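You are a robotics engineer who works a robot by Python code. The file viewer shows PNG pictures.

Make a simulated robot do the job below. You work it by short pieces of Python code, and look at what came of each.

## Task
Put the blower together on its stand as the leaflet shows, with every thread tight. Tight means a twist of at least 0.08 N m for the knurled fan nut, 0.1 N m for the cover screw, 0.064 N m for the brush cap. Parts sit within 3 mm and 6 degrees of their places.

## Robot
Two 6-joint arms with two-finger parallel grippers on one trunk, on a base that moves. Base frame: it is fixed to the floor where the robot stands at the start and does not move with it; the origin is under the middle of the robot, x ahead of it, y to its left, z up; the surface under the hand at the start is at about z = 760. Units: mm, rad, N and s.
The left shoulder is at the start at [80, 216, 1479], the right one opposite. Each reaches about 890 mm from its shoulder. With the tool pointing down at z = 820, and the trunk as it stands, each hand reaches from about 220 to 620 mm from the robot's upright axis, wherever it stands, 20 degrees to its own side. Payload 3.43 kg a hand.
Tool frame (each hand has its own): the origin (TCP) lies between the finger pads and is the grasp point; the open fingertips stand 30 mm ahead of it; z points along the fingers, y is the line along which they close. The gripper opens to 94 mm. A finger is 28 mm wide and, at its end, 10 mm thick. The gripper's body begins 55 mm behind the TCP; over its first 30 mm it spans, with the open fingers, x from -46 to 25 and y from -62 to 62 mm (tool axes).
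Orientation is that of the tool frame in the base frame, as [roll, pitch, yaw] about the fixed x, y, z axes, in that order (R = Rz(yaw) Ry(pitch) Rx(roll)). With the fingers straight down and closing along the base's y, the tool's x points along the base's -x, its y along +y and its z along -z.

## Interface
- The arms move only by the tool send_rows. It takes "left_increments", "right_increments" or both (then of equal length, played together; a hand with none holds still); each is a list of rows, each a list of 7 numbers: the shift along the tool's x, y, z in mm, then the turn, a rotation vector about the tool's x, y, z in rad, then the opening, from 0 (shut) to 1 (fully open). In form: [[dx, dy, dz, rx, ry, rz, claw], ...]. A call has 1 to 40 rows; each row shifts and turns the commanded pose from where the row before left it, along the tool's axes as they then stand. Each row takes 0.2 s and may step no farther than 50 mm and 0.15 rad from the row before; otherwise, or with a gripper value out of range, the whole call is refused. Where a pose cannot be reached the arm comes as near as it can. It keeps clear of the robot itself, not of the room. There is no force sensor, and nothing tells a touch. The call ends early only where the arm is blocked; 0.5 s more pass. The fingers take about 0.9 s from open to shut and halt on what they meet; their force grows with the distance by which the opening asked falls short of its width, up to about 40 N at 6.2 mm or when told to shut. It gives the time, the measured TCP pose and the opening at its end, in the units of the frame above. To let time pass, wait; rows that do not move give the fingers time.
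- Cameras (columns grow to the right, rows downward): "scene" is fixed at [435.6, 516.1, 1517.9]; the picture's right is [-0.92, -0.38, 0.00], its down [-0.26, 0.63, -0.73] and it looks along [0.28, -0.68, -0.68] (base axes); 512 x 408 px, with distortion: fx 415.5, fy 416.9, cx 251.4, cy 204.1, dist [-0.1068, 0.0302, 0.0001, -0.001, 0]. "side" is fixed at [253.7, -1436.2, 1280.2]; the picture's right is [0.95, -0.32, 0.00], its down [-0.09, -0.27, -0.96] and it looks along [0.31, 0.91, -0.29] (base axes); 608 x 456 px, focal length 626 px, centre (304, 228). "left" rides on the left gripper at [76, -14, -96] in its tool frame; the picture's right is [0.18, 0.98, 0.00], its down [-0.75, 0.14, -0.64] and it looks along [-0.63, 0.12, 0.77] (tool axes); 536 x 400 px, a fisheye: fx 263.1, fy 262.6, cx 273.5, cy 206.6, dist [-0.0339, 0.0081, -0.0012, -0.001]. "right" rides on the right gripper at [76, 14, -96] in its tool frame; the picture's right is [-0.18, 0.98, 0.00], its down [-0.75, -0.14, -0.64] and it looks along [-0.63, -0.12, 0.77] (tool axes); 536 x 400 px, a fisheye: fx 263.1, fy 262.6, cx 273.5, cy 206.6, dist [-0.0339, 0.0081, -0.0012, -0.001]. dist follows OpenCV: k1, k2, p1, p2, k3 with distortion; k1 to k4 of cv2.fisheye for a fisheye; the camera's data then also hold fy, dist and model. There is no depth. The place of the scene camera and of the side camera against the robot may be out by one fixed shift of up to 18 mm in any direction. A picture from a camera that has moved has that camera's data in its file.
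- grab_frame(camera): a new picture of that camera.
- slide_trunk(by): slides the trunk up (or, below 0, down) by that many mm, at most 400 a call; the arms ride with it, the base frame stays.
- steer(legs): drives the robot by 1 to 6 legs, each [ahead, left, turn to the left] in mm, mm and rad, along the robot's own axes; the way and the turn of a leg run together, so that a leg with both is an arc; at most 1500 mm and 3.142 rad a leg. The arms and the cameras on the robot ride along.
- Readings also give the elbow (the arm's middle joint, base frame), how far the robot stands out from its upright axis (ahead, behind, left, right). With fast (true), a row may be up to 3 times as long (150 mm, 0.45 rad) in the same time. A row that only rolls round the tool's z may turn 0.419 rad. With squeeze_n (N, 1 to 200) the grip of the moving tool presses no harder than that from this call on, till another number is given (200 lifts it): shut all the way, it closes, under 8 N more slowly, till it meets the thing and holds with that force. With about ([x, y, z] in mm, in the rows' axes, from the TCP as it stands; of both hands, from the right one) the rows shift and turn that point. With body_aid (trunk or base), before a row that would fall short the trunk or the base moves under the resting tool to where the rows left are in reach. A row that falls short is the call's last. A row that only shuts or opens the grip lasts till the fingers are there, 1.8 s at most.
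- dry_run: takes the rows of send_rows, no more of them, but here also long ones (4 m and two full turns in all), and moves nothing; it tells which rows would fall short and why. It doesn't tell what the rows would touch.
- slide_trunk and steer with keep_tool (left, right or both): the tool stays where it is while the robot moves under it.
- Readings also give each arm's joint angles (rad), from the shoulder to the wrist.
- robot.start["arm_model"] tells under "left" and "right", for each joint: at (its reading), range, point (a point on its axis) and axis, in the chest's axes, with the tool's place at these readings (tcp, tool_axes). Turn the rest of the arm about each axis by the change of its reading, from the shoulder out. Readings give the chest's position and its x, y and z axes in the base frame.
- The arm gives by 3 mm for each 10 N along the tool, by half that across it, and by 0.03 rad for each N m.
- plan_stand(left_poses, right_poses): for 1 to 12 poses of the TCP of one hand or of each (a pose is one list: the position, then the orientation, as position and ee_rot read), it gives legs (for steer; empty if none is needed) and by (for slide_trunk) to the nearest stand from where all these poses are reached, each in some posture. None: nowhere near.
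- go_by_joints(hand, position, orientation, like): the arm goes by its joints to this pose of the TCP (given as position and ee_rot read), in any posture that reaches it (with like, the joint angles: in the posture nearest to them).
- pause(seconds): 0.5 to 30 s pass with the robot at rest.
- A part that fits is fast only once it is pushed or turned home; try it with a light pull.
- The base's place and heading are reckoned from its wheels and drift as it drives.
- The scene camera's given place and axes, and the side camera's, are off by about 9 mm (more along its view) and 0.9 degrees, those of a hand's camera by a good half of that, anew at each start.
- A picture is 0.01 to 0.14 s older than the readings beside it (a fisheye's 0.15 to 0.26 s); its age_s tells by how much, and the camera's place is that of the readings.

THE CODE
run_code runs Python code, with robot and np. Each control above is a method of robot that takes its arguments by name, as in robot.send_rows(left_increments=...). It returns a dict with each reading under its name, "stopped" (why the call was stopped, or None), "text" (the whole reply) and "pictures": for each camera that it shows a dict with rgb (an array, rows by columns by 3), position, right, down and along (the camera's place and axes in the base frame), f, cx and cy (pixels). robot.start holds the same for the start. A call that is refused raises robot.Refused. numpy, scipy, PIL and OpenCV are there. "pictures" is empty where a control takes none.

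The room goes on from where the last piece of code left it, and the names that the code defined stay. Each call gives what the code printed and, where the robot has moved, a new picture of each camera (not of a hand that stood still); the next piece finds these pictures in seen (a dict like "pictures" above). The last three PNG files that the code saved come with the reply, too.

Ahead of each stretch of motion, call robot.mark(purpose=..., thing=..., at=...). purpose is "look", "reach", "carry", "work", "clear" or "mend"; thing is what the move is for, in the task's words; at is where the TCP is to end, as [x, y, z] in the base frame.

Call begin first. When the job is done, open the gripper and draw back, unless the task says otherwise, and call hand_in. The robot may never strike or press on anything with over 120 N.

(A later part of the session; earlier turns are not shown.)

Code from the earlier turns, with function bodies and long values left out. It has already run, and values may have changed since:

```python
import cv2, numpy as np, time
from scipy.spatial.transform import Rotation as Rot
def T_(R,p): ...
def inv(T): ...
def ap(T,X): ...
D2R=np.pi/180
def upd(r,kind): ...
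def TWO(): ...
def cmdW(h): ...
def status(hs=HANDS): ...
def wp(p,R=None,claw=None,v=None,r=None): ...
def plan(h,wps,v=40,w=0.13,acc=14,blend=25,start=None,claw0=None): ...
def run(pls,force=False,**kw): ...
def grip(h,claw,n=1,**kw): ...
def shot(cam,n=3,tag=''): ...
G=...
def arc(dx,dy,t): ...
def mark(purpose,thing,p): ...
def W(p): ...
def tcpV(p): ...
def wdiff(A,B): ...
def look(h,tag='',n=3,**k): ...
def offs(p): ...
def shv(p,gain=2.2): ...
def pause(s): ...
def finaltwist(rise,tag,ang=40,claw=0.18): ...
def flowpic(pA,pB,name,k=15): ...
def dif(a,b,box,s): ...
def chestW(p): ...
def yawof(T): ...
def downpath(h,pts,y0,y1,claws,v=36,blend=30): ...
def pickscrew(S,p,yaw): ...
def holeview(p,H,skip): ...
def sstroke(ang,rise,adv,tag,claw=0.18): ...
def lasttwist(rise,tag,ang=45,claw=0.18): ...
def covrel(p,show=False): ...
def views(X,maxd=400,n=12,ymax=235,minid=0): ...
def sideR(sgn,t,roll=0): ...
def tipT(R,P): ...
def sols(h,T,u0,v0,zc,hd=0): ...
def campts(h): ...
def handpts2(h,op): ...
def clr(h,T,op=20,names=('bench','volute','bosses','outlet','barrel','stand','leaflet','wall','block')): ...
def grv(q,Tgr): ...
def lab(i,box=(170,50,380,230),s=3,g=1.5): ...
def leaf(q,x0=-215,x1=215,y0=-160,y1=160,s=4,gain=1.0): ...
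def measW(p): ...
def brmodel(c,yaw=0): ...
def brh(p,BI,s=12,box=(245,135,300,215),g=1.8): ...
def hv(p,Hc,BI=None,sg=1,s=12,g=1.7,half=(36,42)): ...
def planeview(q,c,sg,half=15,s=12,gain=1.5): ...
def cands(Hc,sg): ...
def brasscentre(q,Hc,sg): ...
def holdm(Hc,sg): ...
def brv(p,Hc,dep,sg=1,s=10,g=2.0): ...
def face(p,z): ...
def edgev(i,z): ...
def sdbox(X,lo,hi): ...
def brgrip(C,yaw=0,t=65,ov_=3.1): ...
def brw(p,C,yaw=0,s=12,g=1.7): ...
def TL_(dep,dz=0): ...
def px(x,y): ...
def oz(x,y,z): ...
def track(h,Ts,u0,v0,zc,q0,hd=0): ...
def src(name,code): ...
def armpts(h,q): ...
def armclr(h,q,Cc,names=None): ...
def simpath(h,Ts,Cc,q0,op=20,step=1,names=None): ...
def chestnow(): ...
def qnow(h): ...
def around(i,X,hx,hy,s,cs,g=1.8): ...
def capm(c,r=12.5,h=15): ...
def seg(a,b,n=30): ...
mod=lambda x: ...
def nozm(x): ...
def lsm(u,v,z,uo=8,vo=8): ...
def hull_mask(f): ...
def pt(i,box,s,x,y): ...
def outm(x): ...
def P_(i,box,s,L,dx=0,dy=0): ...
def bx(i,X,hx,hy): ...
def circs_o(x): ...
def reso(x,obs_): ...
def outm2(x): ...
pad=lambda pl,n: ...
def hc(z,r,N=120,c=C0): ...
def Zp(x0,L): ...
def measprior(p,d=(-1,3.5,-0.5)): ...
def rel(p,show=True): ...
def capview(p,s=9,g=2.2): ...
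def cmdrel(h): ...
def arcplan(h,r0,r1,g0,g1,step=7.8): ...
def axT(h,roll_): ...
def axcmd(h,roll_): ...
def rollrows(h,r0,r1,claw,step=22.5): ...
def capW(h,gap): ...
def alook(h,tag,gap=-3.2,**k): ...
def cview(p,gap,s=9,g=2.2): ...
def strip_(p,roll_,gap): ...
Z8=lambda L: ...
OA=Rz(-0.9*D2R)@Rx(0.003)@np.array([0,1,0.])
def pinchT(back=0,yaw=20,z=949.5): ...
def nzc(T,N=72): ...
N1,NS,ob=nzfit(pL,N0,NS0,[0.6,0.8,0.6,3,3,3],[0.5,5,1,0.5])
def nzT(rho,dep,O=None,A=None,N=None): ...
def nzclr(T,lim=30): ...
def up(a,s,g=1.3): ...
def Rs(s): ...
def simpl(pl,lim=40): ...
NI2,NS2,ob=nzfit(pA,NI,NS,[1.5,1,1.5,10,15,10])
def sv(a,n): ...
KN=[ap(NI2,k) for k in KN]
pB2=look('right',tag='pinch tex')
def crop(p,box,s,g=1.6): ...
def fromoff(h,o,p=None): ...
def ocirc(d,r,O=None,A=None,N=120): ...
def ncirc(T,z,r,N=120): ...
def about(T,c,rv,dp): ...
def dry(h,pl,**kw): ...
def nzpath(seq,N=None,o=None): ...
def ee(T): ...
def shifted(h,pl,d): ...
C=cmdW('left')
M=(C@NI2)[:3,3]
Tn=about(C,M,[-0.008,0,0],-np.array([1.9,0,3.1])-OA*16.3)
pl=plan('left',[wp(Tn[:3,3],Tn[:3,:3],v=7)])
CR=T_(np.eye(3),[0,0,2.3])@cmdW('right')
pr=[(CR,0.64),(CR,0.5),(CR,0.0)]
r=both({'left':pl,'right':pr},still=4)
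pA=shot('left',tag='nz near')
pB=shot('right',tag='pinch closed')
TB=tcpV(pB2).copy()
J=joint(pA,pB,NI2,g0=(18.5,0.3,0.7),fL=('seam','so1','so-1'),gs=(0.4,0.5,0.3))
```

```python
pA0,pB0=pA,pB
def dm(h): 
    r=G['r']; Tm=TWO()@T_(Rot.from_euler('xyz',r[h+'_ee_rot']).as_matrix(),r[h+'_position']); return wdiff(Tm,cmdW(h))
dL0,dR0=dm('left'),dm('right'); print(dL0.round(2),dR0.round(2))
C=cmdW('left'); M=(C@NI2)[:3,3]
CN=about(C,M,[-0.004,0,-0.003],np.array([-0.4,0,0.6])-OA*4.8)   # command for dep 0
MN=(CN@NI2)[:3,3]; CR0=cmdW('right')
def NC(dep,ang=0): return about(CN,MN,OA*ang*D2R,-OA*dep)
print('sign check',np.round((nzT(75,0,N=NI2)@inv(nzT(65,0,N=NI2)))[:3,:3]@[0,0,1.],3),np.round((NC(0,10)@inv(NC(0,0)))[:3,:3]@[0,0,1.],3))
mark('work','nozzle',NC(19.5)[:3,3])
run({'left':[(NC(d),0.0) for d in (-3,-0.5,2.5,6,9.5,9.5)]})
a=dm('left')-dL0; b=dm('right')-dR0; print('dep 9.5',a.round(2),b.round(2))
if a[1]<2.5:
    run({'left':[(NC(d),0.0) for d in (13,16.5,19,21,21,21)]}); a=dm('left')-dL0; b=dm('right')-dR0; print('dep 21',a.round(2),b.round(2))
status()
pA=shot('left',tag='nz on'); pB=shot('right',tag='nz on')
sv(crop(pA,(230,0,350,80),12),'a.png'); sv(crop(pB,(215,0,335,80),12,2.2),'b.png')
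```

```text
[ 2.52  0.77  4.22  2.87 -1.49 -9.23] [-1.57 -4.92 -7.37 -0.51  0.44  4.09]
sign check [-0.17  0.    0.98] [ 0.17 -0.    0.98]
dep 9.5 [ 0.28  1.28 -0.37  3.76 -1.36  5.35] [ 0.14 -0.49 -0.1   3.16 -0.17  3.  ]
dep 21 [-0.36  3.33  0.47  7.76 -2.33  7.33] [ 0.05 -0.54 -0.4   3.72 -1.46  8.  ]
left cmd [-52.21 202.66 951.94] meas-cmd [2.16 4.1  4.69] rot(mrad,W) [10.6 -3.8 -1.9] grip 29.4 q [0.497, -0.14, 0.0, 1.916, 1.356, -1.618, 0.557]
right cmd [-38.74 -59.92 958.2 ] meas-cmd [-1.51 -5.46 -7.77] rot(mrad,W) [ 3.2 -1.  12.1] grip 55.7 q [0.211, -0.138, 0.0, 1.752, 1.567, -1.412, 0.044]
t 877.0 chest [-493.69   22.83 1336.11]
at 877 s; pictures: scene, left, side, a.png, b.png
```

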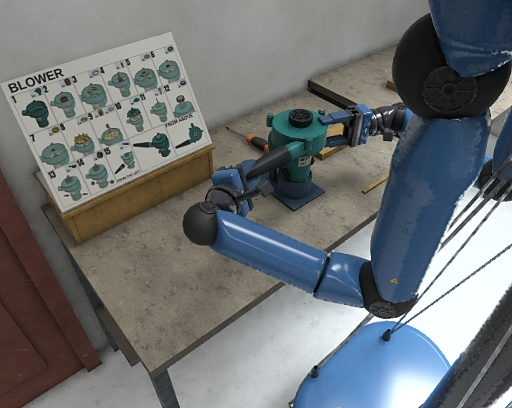

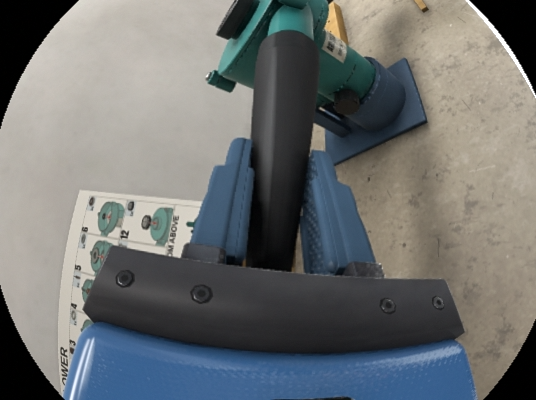

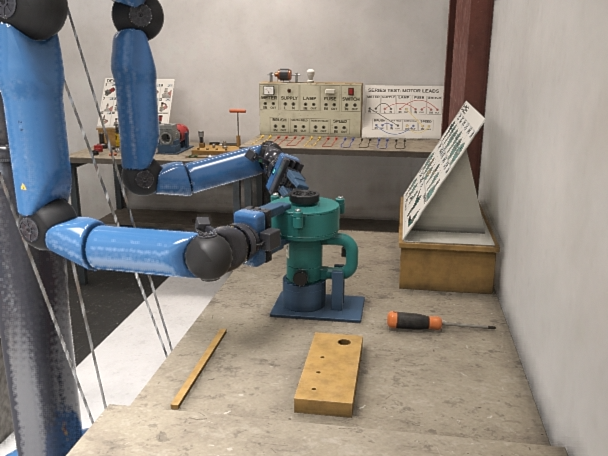

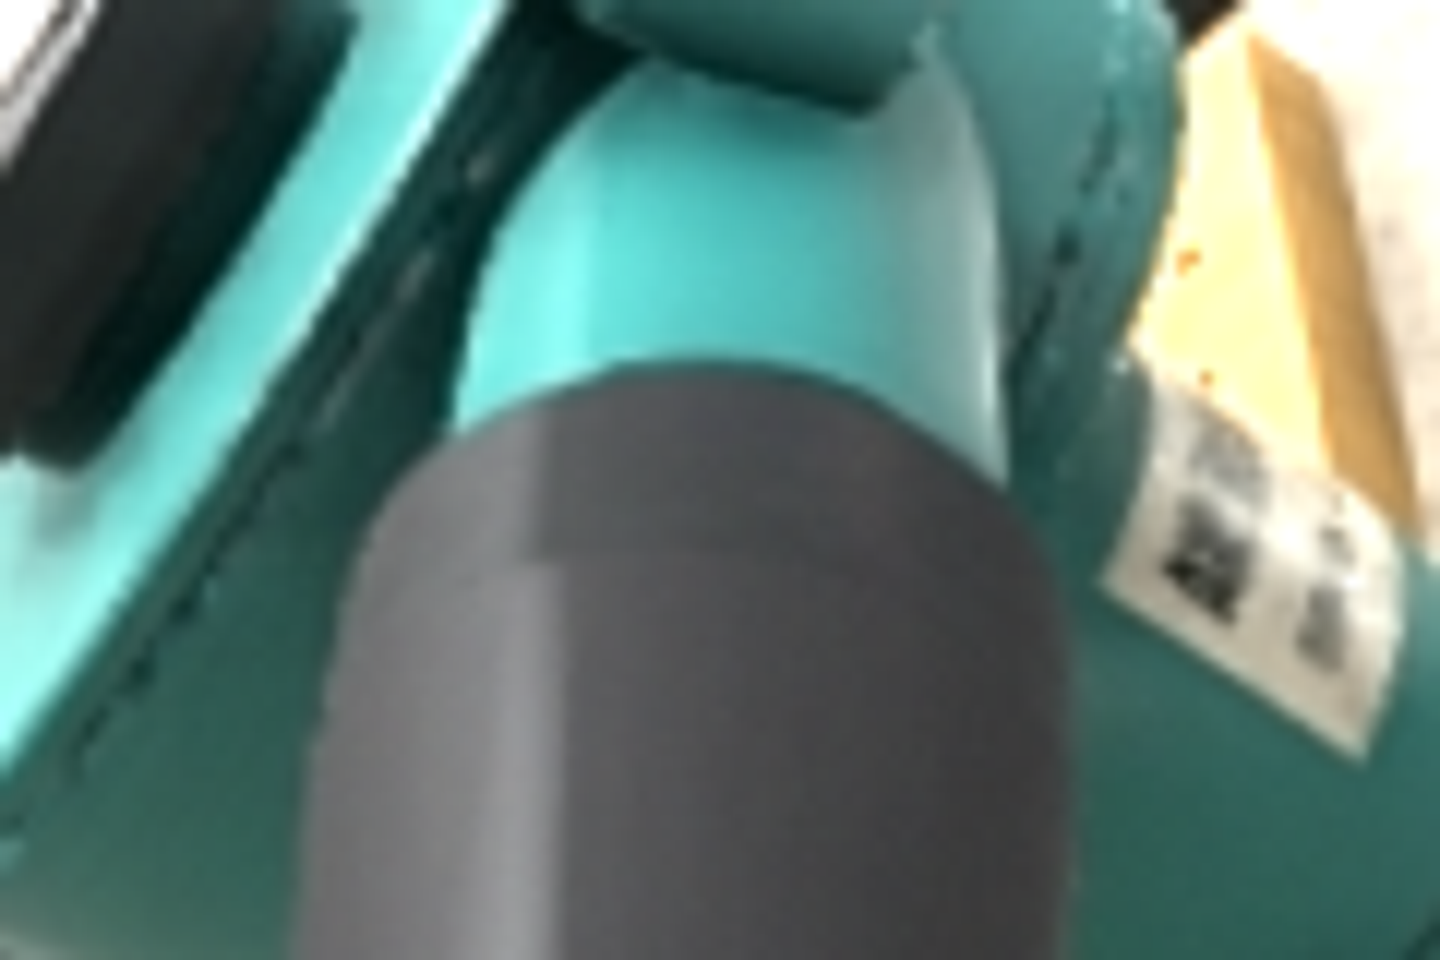

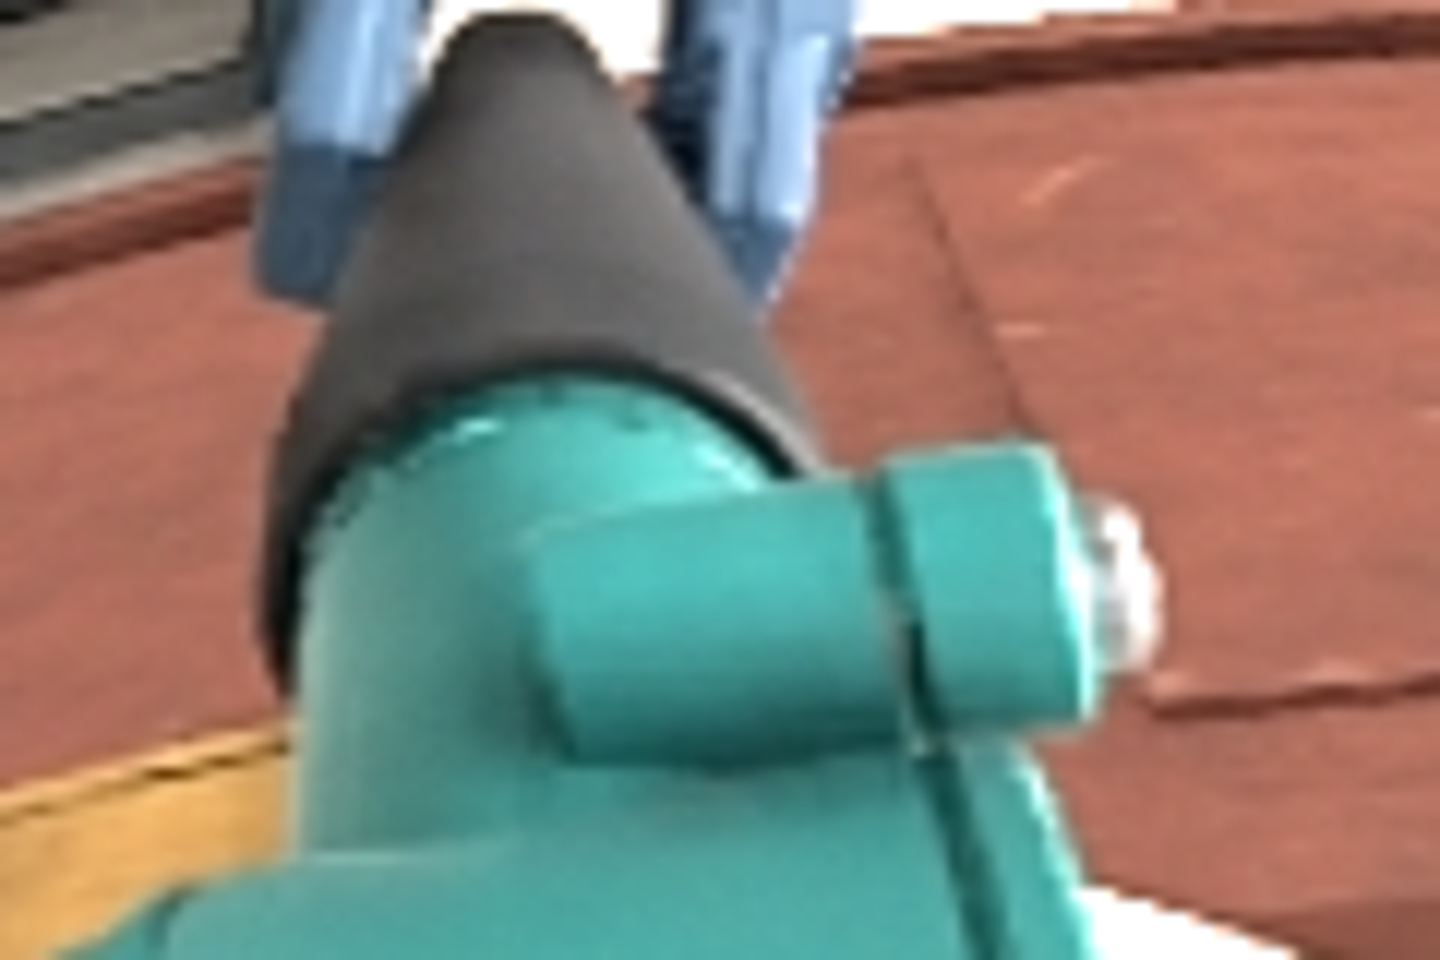

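```python
def trackL(p,pref,K=KN,names=['s1','b_1','b_-1','c_1','c_-1','cb','pv1','pu0','v_-1']):
    T0=measW(p)@inv(measW(pref))@tcpV(pref); print('L',hloc2(p,T0,K,wins=(3,1.5,0.8),sig=(1,1,1,3,3,3),names=names),offs(p).round(2),'mouth',(tcpV(p)@NI2)[:3,3].round(2))
print(type(measW(pA)), (measW(pA)@NI2)[:3,3].round(2),(measW(pA0)@NI2)[:3,3].round(2))
trackL(pA,pA0,names=['c_1','c_-1','cb','pv1','pu0']); print((tcpV(pA0)@NI2)[:3,3].round(2))
N3,_,ob=nzfit(pA,NI2,NS,[1.5,1,1.5,10,15,10]); N2_,_,ob=nzfit(pA0,NI2,NS,[1.5,1,1.5,10,15,10])
x=relp(pB0,pB); print('right tool in W',(tcpV(pB0)[:3,:3]@x[:3]).round(2),(tcpV(pB0)[:3,:3]@x[3:]).round(2))
pB['T']=pB0['T']
q=W(pB0); O=J['O']
sv(dots(dict(q,f32=pB['f32'],rgb=pB['rgb']),(215,0,335,80),12,[arc(O-OA*d,OA,22,q['position'],half=1.5) for d in (14,16,18,20)]+[arc(O-OA*19.5,OA,17.5,q['position'])],[],2.4),'b.png')
sv(hshow(pA),'a.png')
```

```text
<class 'numpy.ndarray'> [-41.39  87.36 951.63] [-41.12 109.73 951.55]
L (73, 0.09) [-2.86  5.22  3.92 18.52 -6.08 11.05] mouth [-44.86  88.64 949.94]
[-44.94 110.99 950.32]
nozzle dx [  1.85  -0.12   0.45  -1.03 -25.07   0.58  -0.     0.     0.     0.  ] sd [ 0.79  0.11  0.31  5.37 10.62  8.63] [('m', 26, -0.0), ('y1', 5, 0.06), ('y-1', 5, 0.08), ('c1', 25, -0.06), ('c-1', 22, -0.04)] mouth [ 52.57  -0.67 109.26]
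nozzle dx [ 0.46  0.03  0.32  0.49 -7.69 -0.33 -0.   -0.    0.    0.  ] sd [0.6  0.09 0.29 5.38 8.36 8.55] [('m', 25, 0.02), ('y1', 5, -0.03), ('y-1', 5, -0.01), ('c1', 23, -0.03), ('c-1', 22, -0.03)] mouth [ 52.59  -0.69 108.29]
right tool shift [-0.    0.22 -0.86] rot [-1.16  6.56 -3.06] +-0.55 n 283 sd 0.28
right tool in W [-0.31 -0.8   0.22] [-0.03 -3.28  6.56]
at 877 s; pictures: b.png, a.png
```

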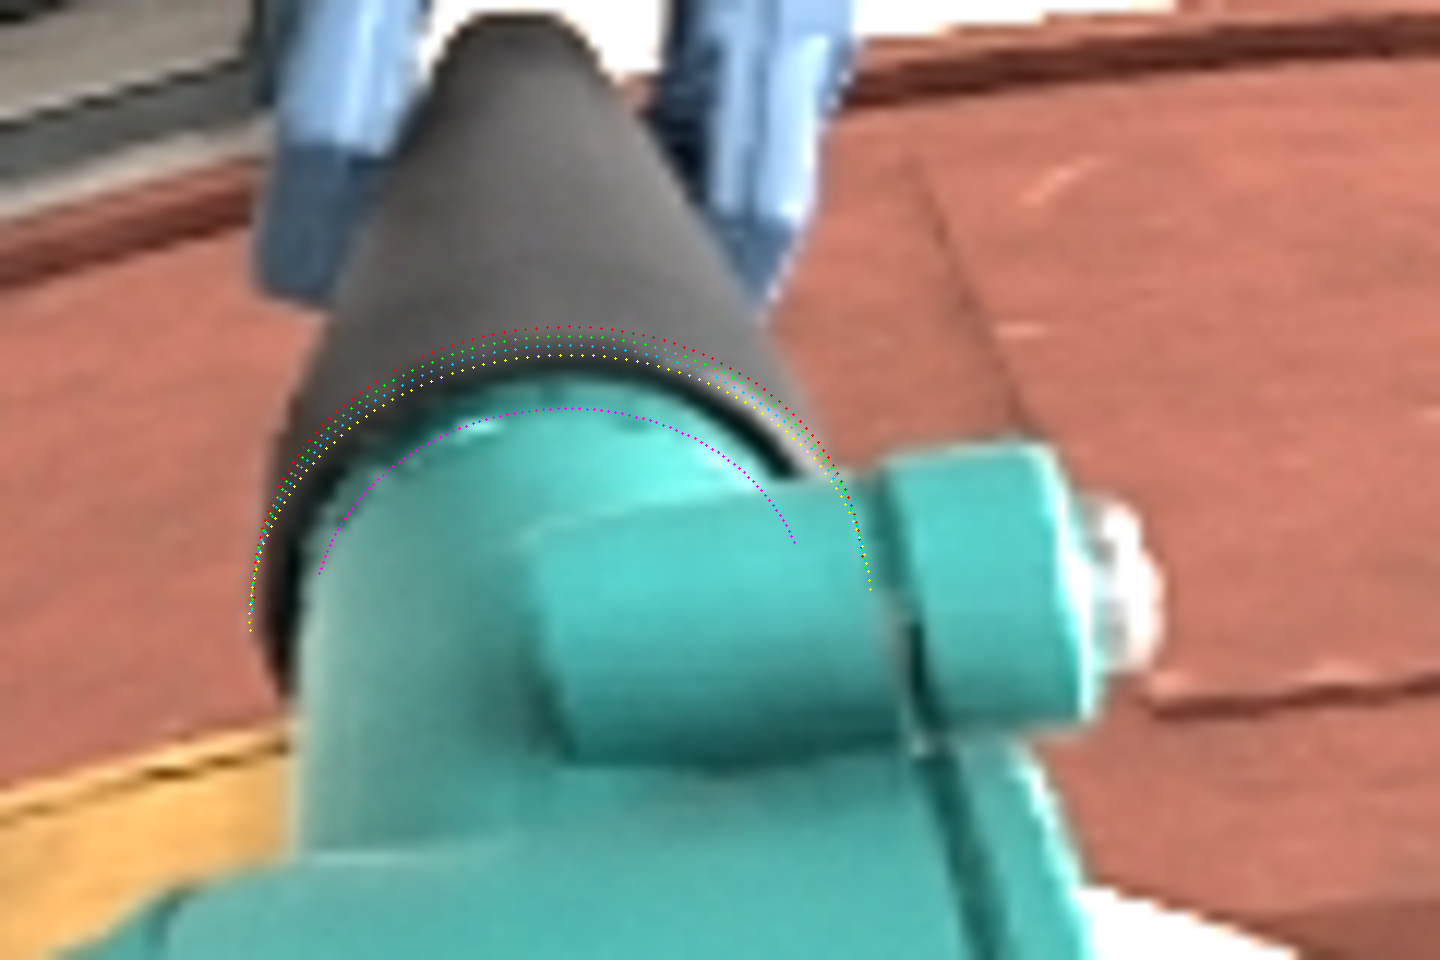

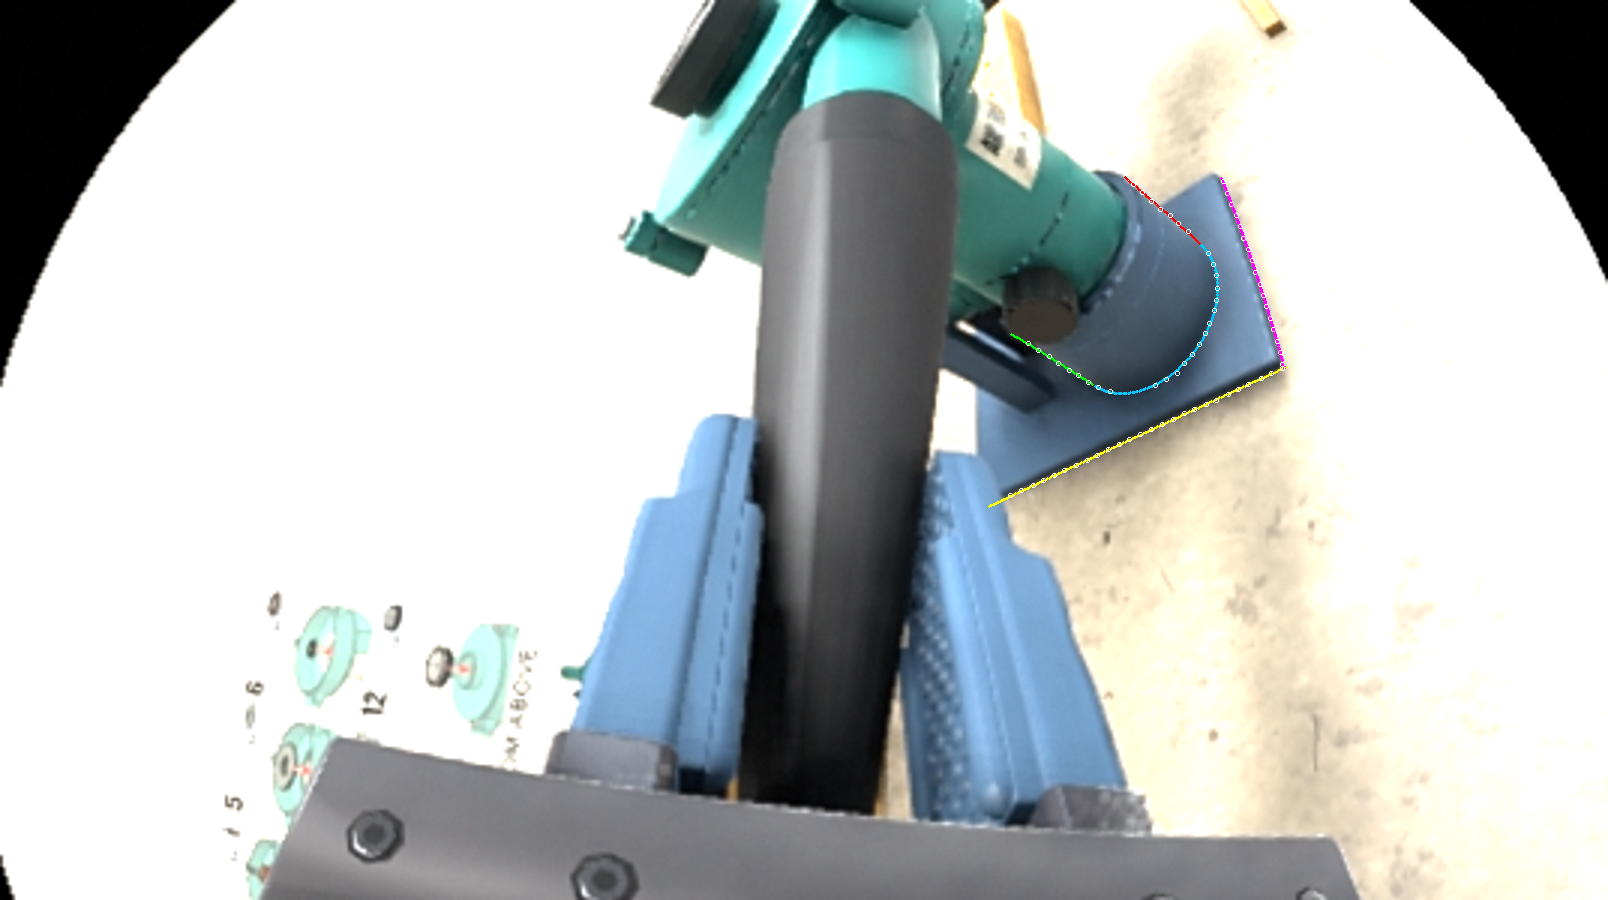

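```python
def RC(d): return T_(np.eye(3),OA*d)@CR0
def rep(tag):
    a=dm('left')-dL0; b=dm('right')-dR0; print(tag,'L',a.round(2),'R',b.round(2),'grip',G['r']['left_grip_width'],G['r']['right_grip_width']); return a,b
def gap():
    r=G['r']; TLm=TWO()@T_(Rot.from_euler('xyz',r['left_ee_rot']).as_matrix(),r['left_position']); TRm=TWO()@T_(Rot.from_euler('xyz',r['right_ee_rot']).as_matrix(),r['right_position'])
    return TLm,TRm
def depm():
    TLm,TRm=gap(); Ow=ap(TRm@inv(measW(pB0)),(measW(pA0)@NI2)[:3,3]-OA*4.8); return float(-((TLm@NI2)[:3,3]-Ow)@OA)
print('dep',round(depm(),2))
pA1,pB1=pA,pB
both({'left':[(NC(d),0.0) for d in (23,25)],'right':[(RC(d),0.0) for d in (1.5,3)]},still=2); rep('25/3'); print('dep',round(depm(),2))
pA=shot('left',tag='nz pressed'); pB=shot('right',tag='nz pressed')
sv(np.vstack([crop(p,(230,0,350,45),12) for p in (pA1,pA)]),'a.png'); sv(np.vstack([crop(p,(215,15,335,60),12,2.4) for p in (pB1,pB)]),'b.png')
```

```text
dep 17.0
25/3 L [-1.28  2.75 -0.52  2.42 -1.04  5.69] R [-0.27 -3.23  0.69 -3.53 -0.75  4.  ] grip 29.4 55.7
dep 21.96
at 881 s; pictures: scene, left, side, a.png, b.png
```

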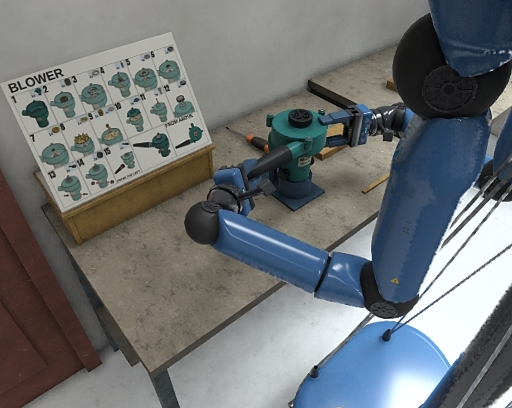

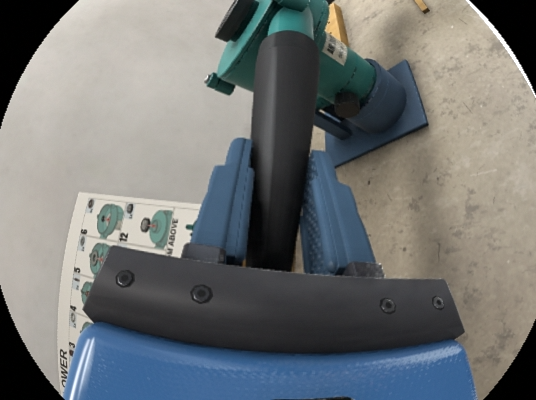

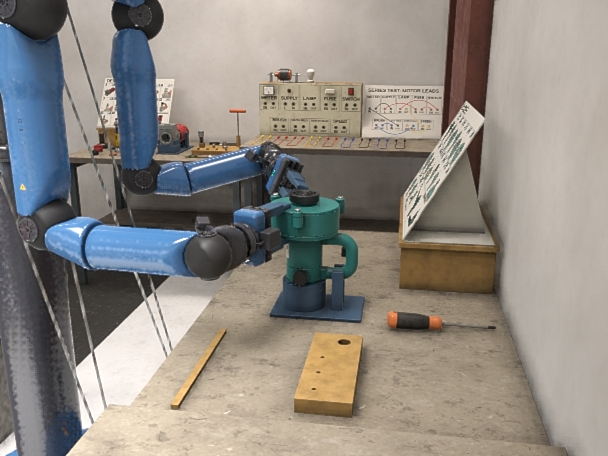

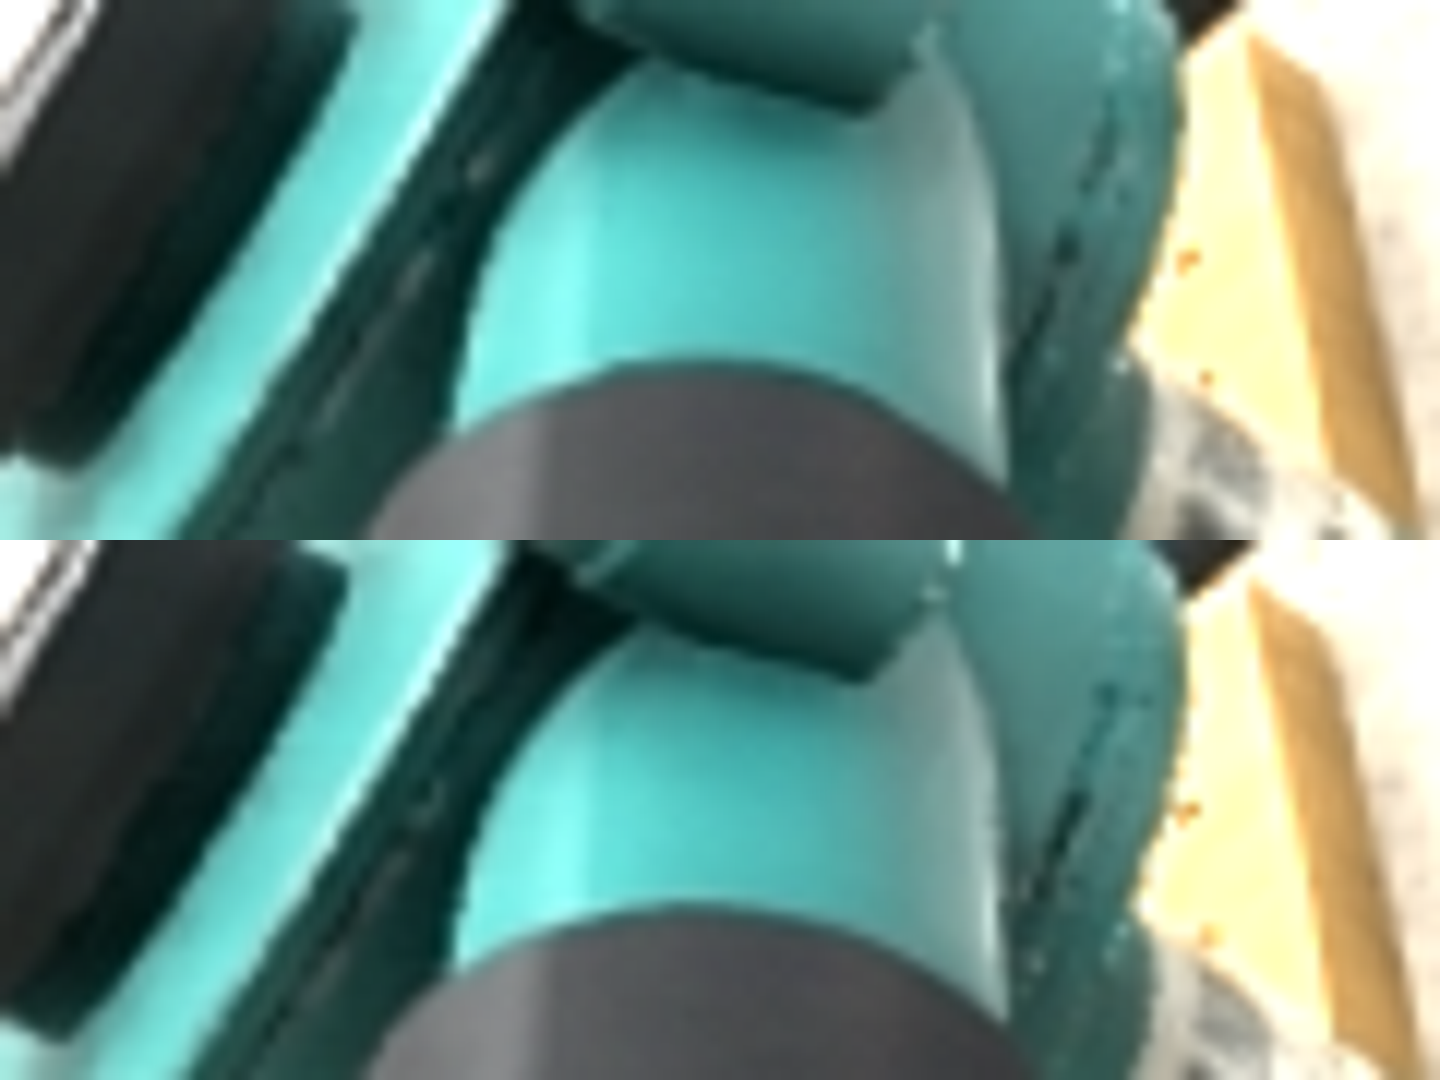

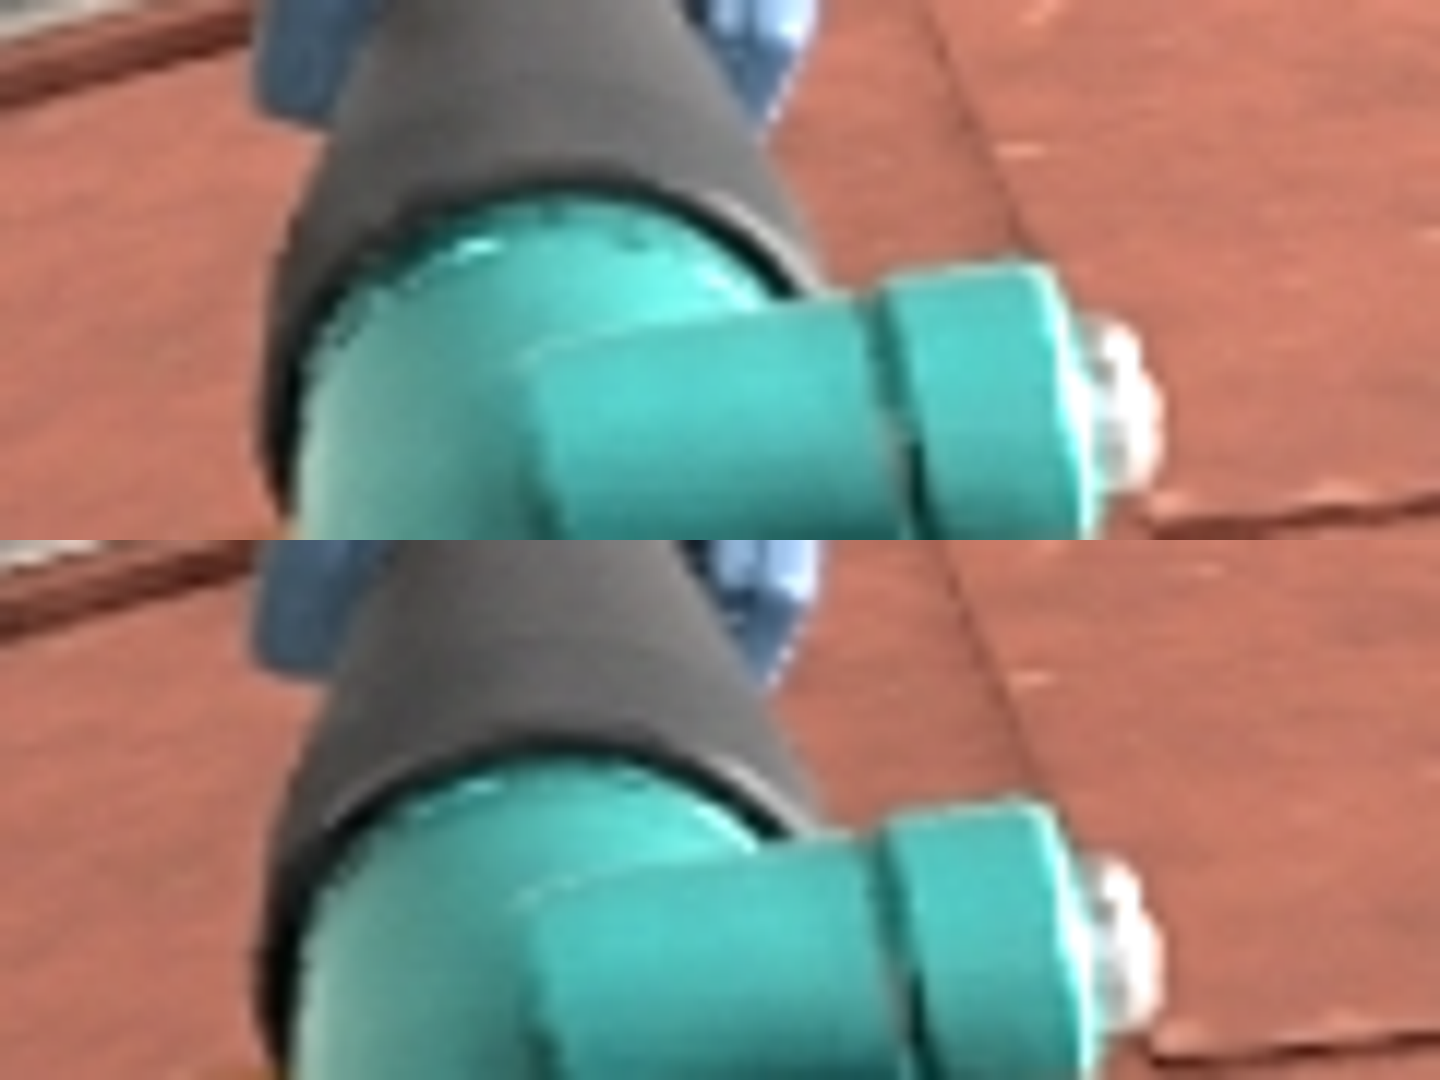

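```python
pA2,pB2_=pA,pB
both({'left':[(NC(d),0.0) for d in (27,28.5)],'right':[(RC(d),0.0) for d in (4.8,6.5)]},still=2); rep('28.5/6.5'); print('dep',round(depm(),2))
pA=shot('left',tag='nz pressed2'); pB=shot('right',tag='nz pressed2')
sv(np.vstack([crop(p,(230,0,350,45),12) for p in (pA2,pA)]),'a.png'); sv(np.vstack([crop(p,(215,15,335,60),12,2.4) for p in (pB2_,pB)]),'b.png')
```

```text
28.5/6.5 L [ 0.34  6.05 -0.6   6.98 -2.81 13.67] R [-0.46 -6.46  0.68 -2.23 -0.19 -0.  ] grip 29.4 55.7
dep 22.31
at 884 s; pictures: scene, side, a.png, b.png
```

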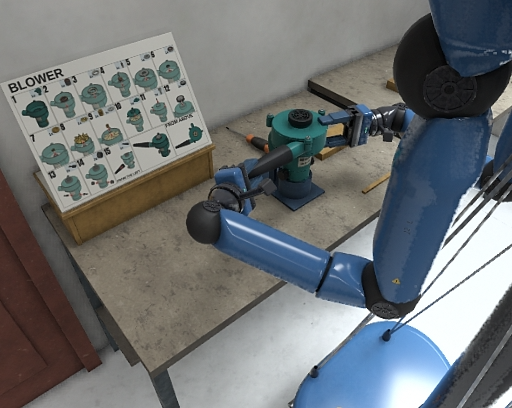

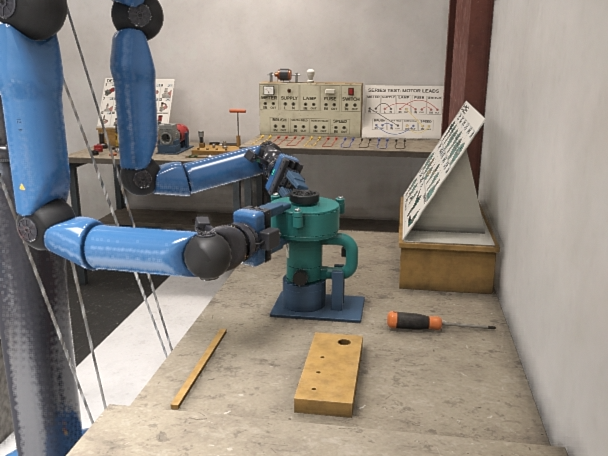

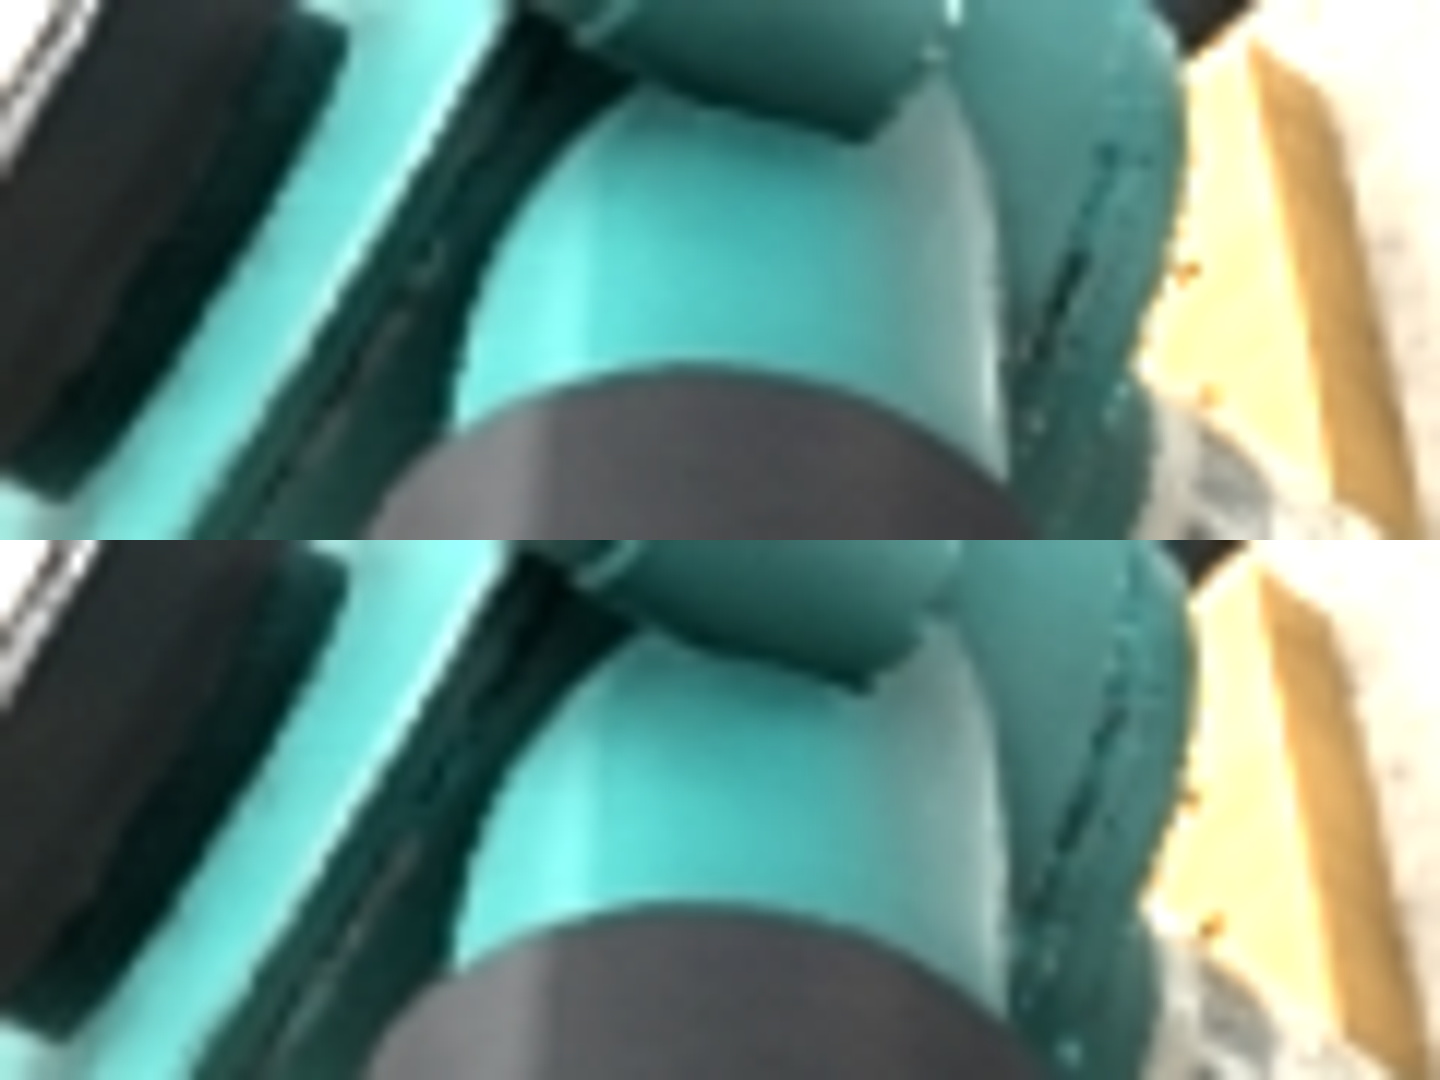

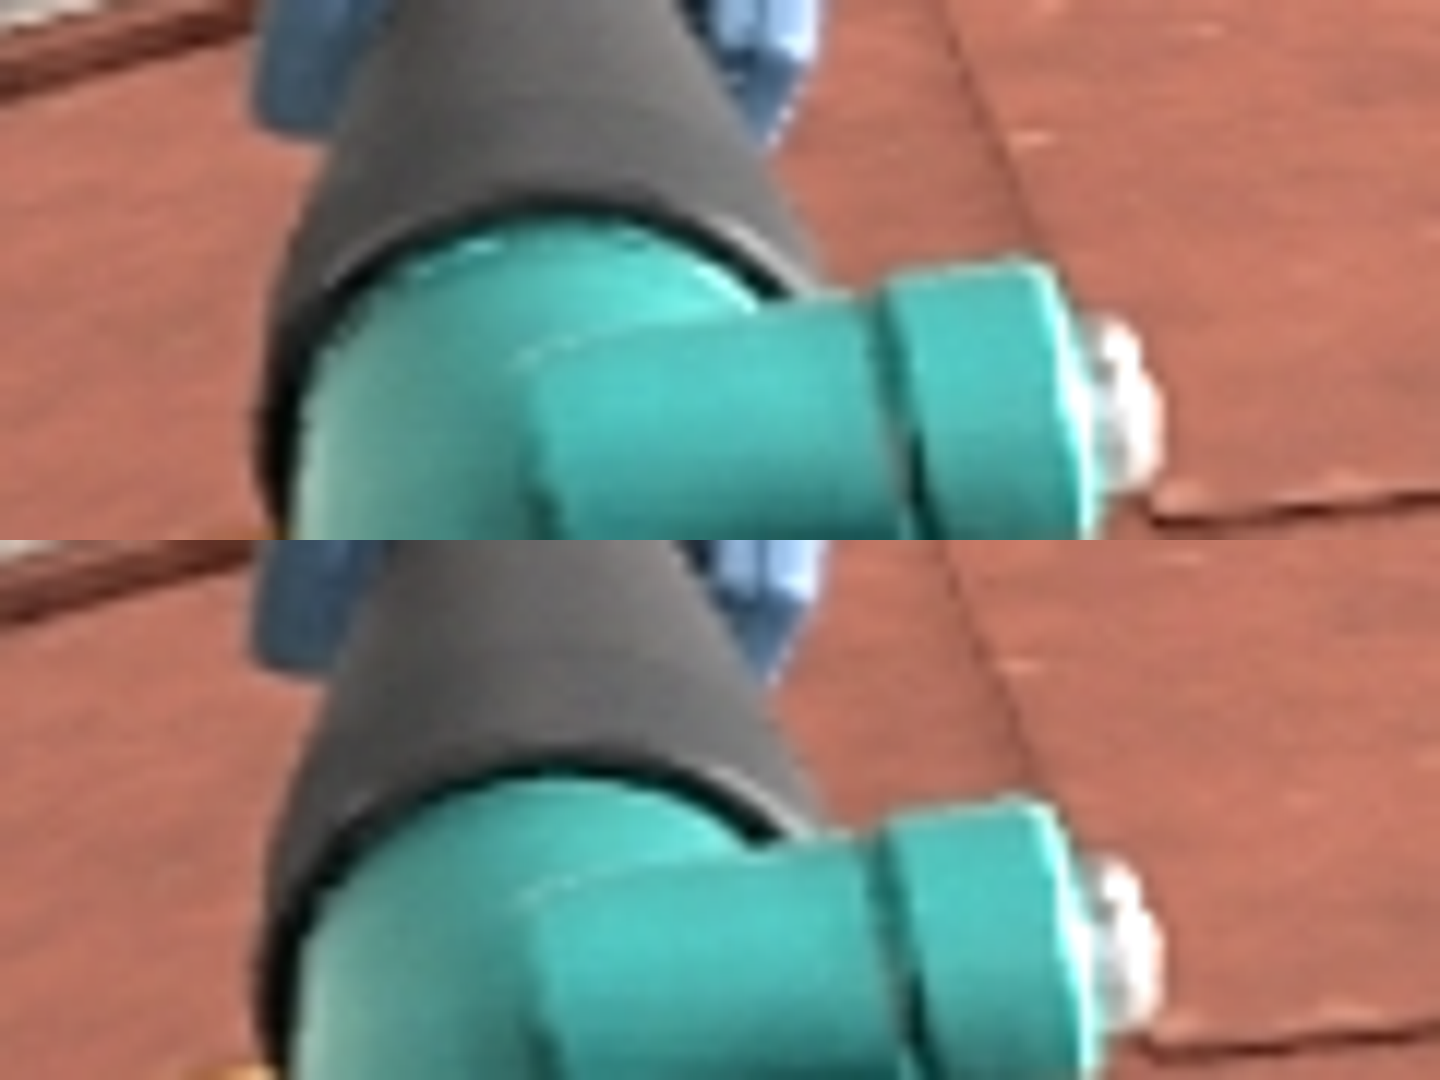

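```python
pA3,pB3=pA,pB
print(dry('left',[(NC(26,-a),0.0) for a in range(4,50,5)]))
mark('work','nozzle',NC(26,-33)[:3,3])
base=(dm('left')-dL0)[4]; ang=0
for seq in ((2,5),(11,17,23),(28,),(32,),(35,),(38,),(41,)):
    both({'left':[(NC(26.5,-a),0.0) for a in seq],'right':[(RC(4.3),0.0)]*len(seq)},still=1); ang=seq[-1]
    a,b=rep('ang %d'%ang); print('   dep',round(depm(),2),[k for k in G['r'] if 'reach' in k])
    if a[4]-base>13 or abs(a[[0,2]]).max()>3.5: break
pA=shot('left',tag='nz twist'); pB=shot('right',tag='nz twist')
sv(crop(pA,(200,0,380,120),8),'a.png'); sv(np.vstack([crop(p,(215,15,335,60),12,2.4) for p in (pB3,pB)]),'b.png')
```

```text
every row is in reach
ang 5 L [-0.18  3.32  0.04  2.93 15.57 10.36] R [-0.7  -3.95  0.59 -1.3  -0.56 -5.  ] grip 29.4 55.7
   dep 23.43 []
at 887 s; pictures: scene, left, side, a.png, b.png
```

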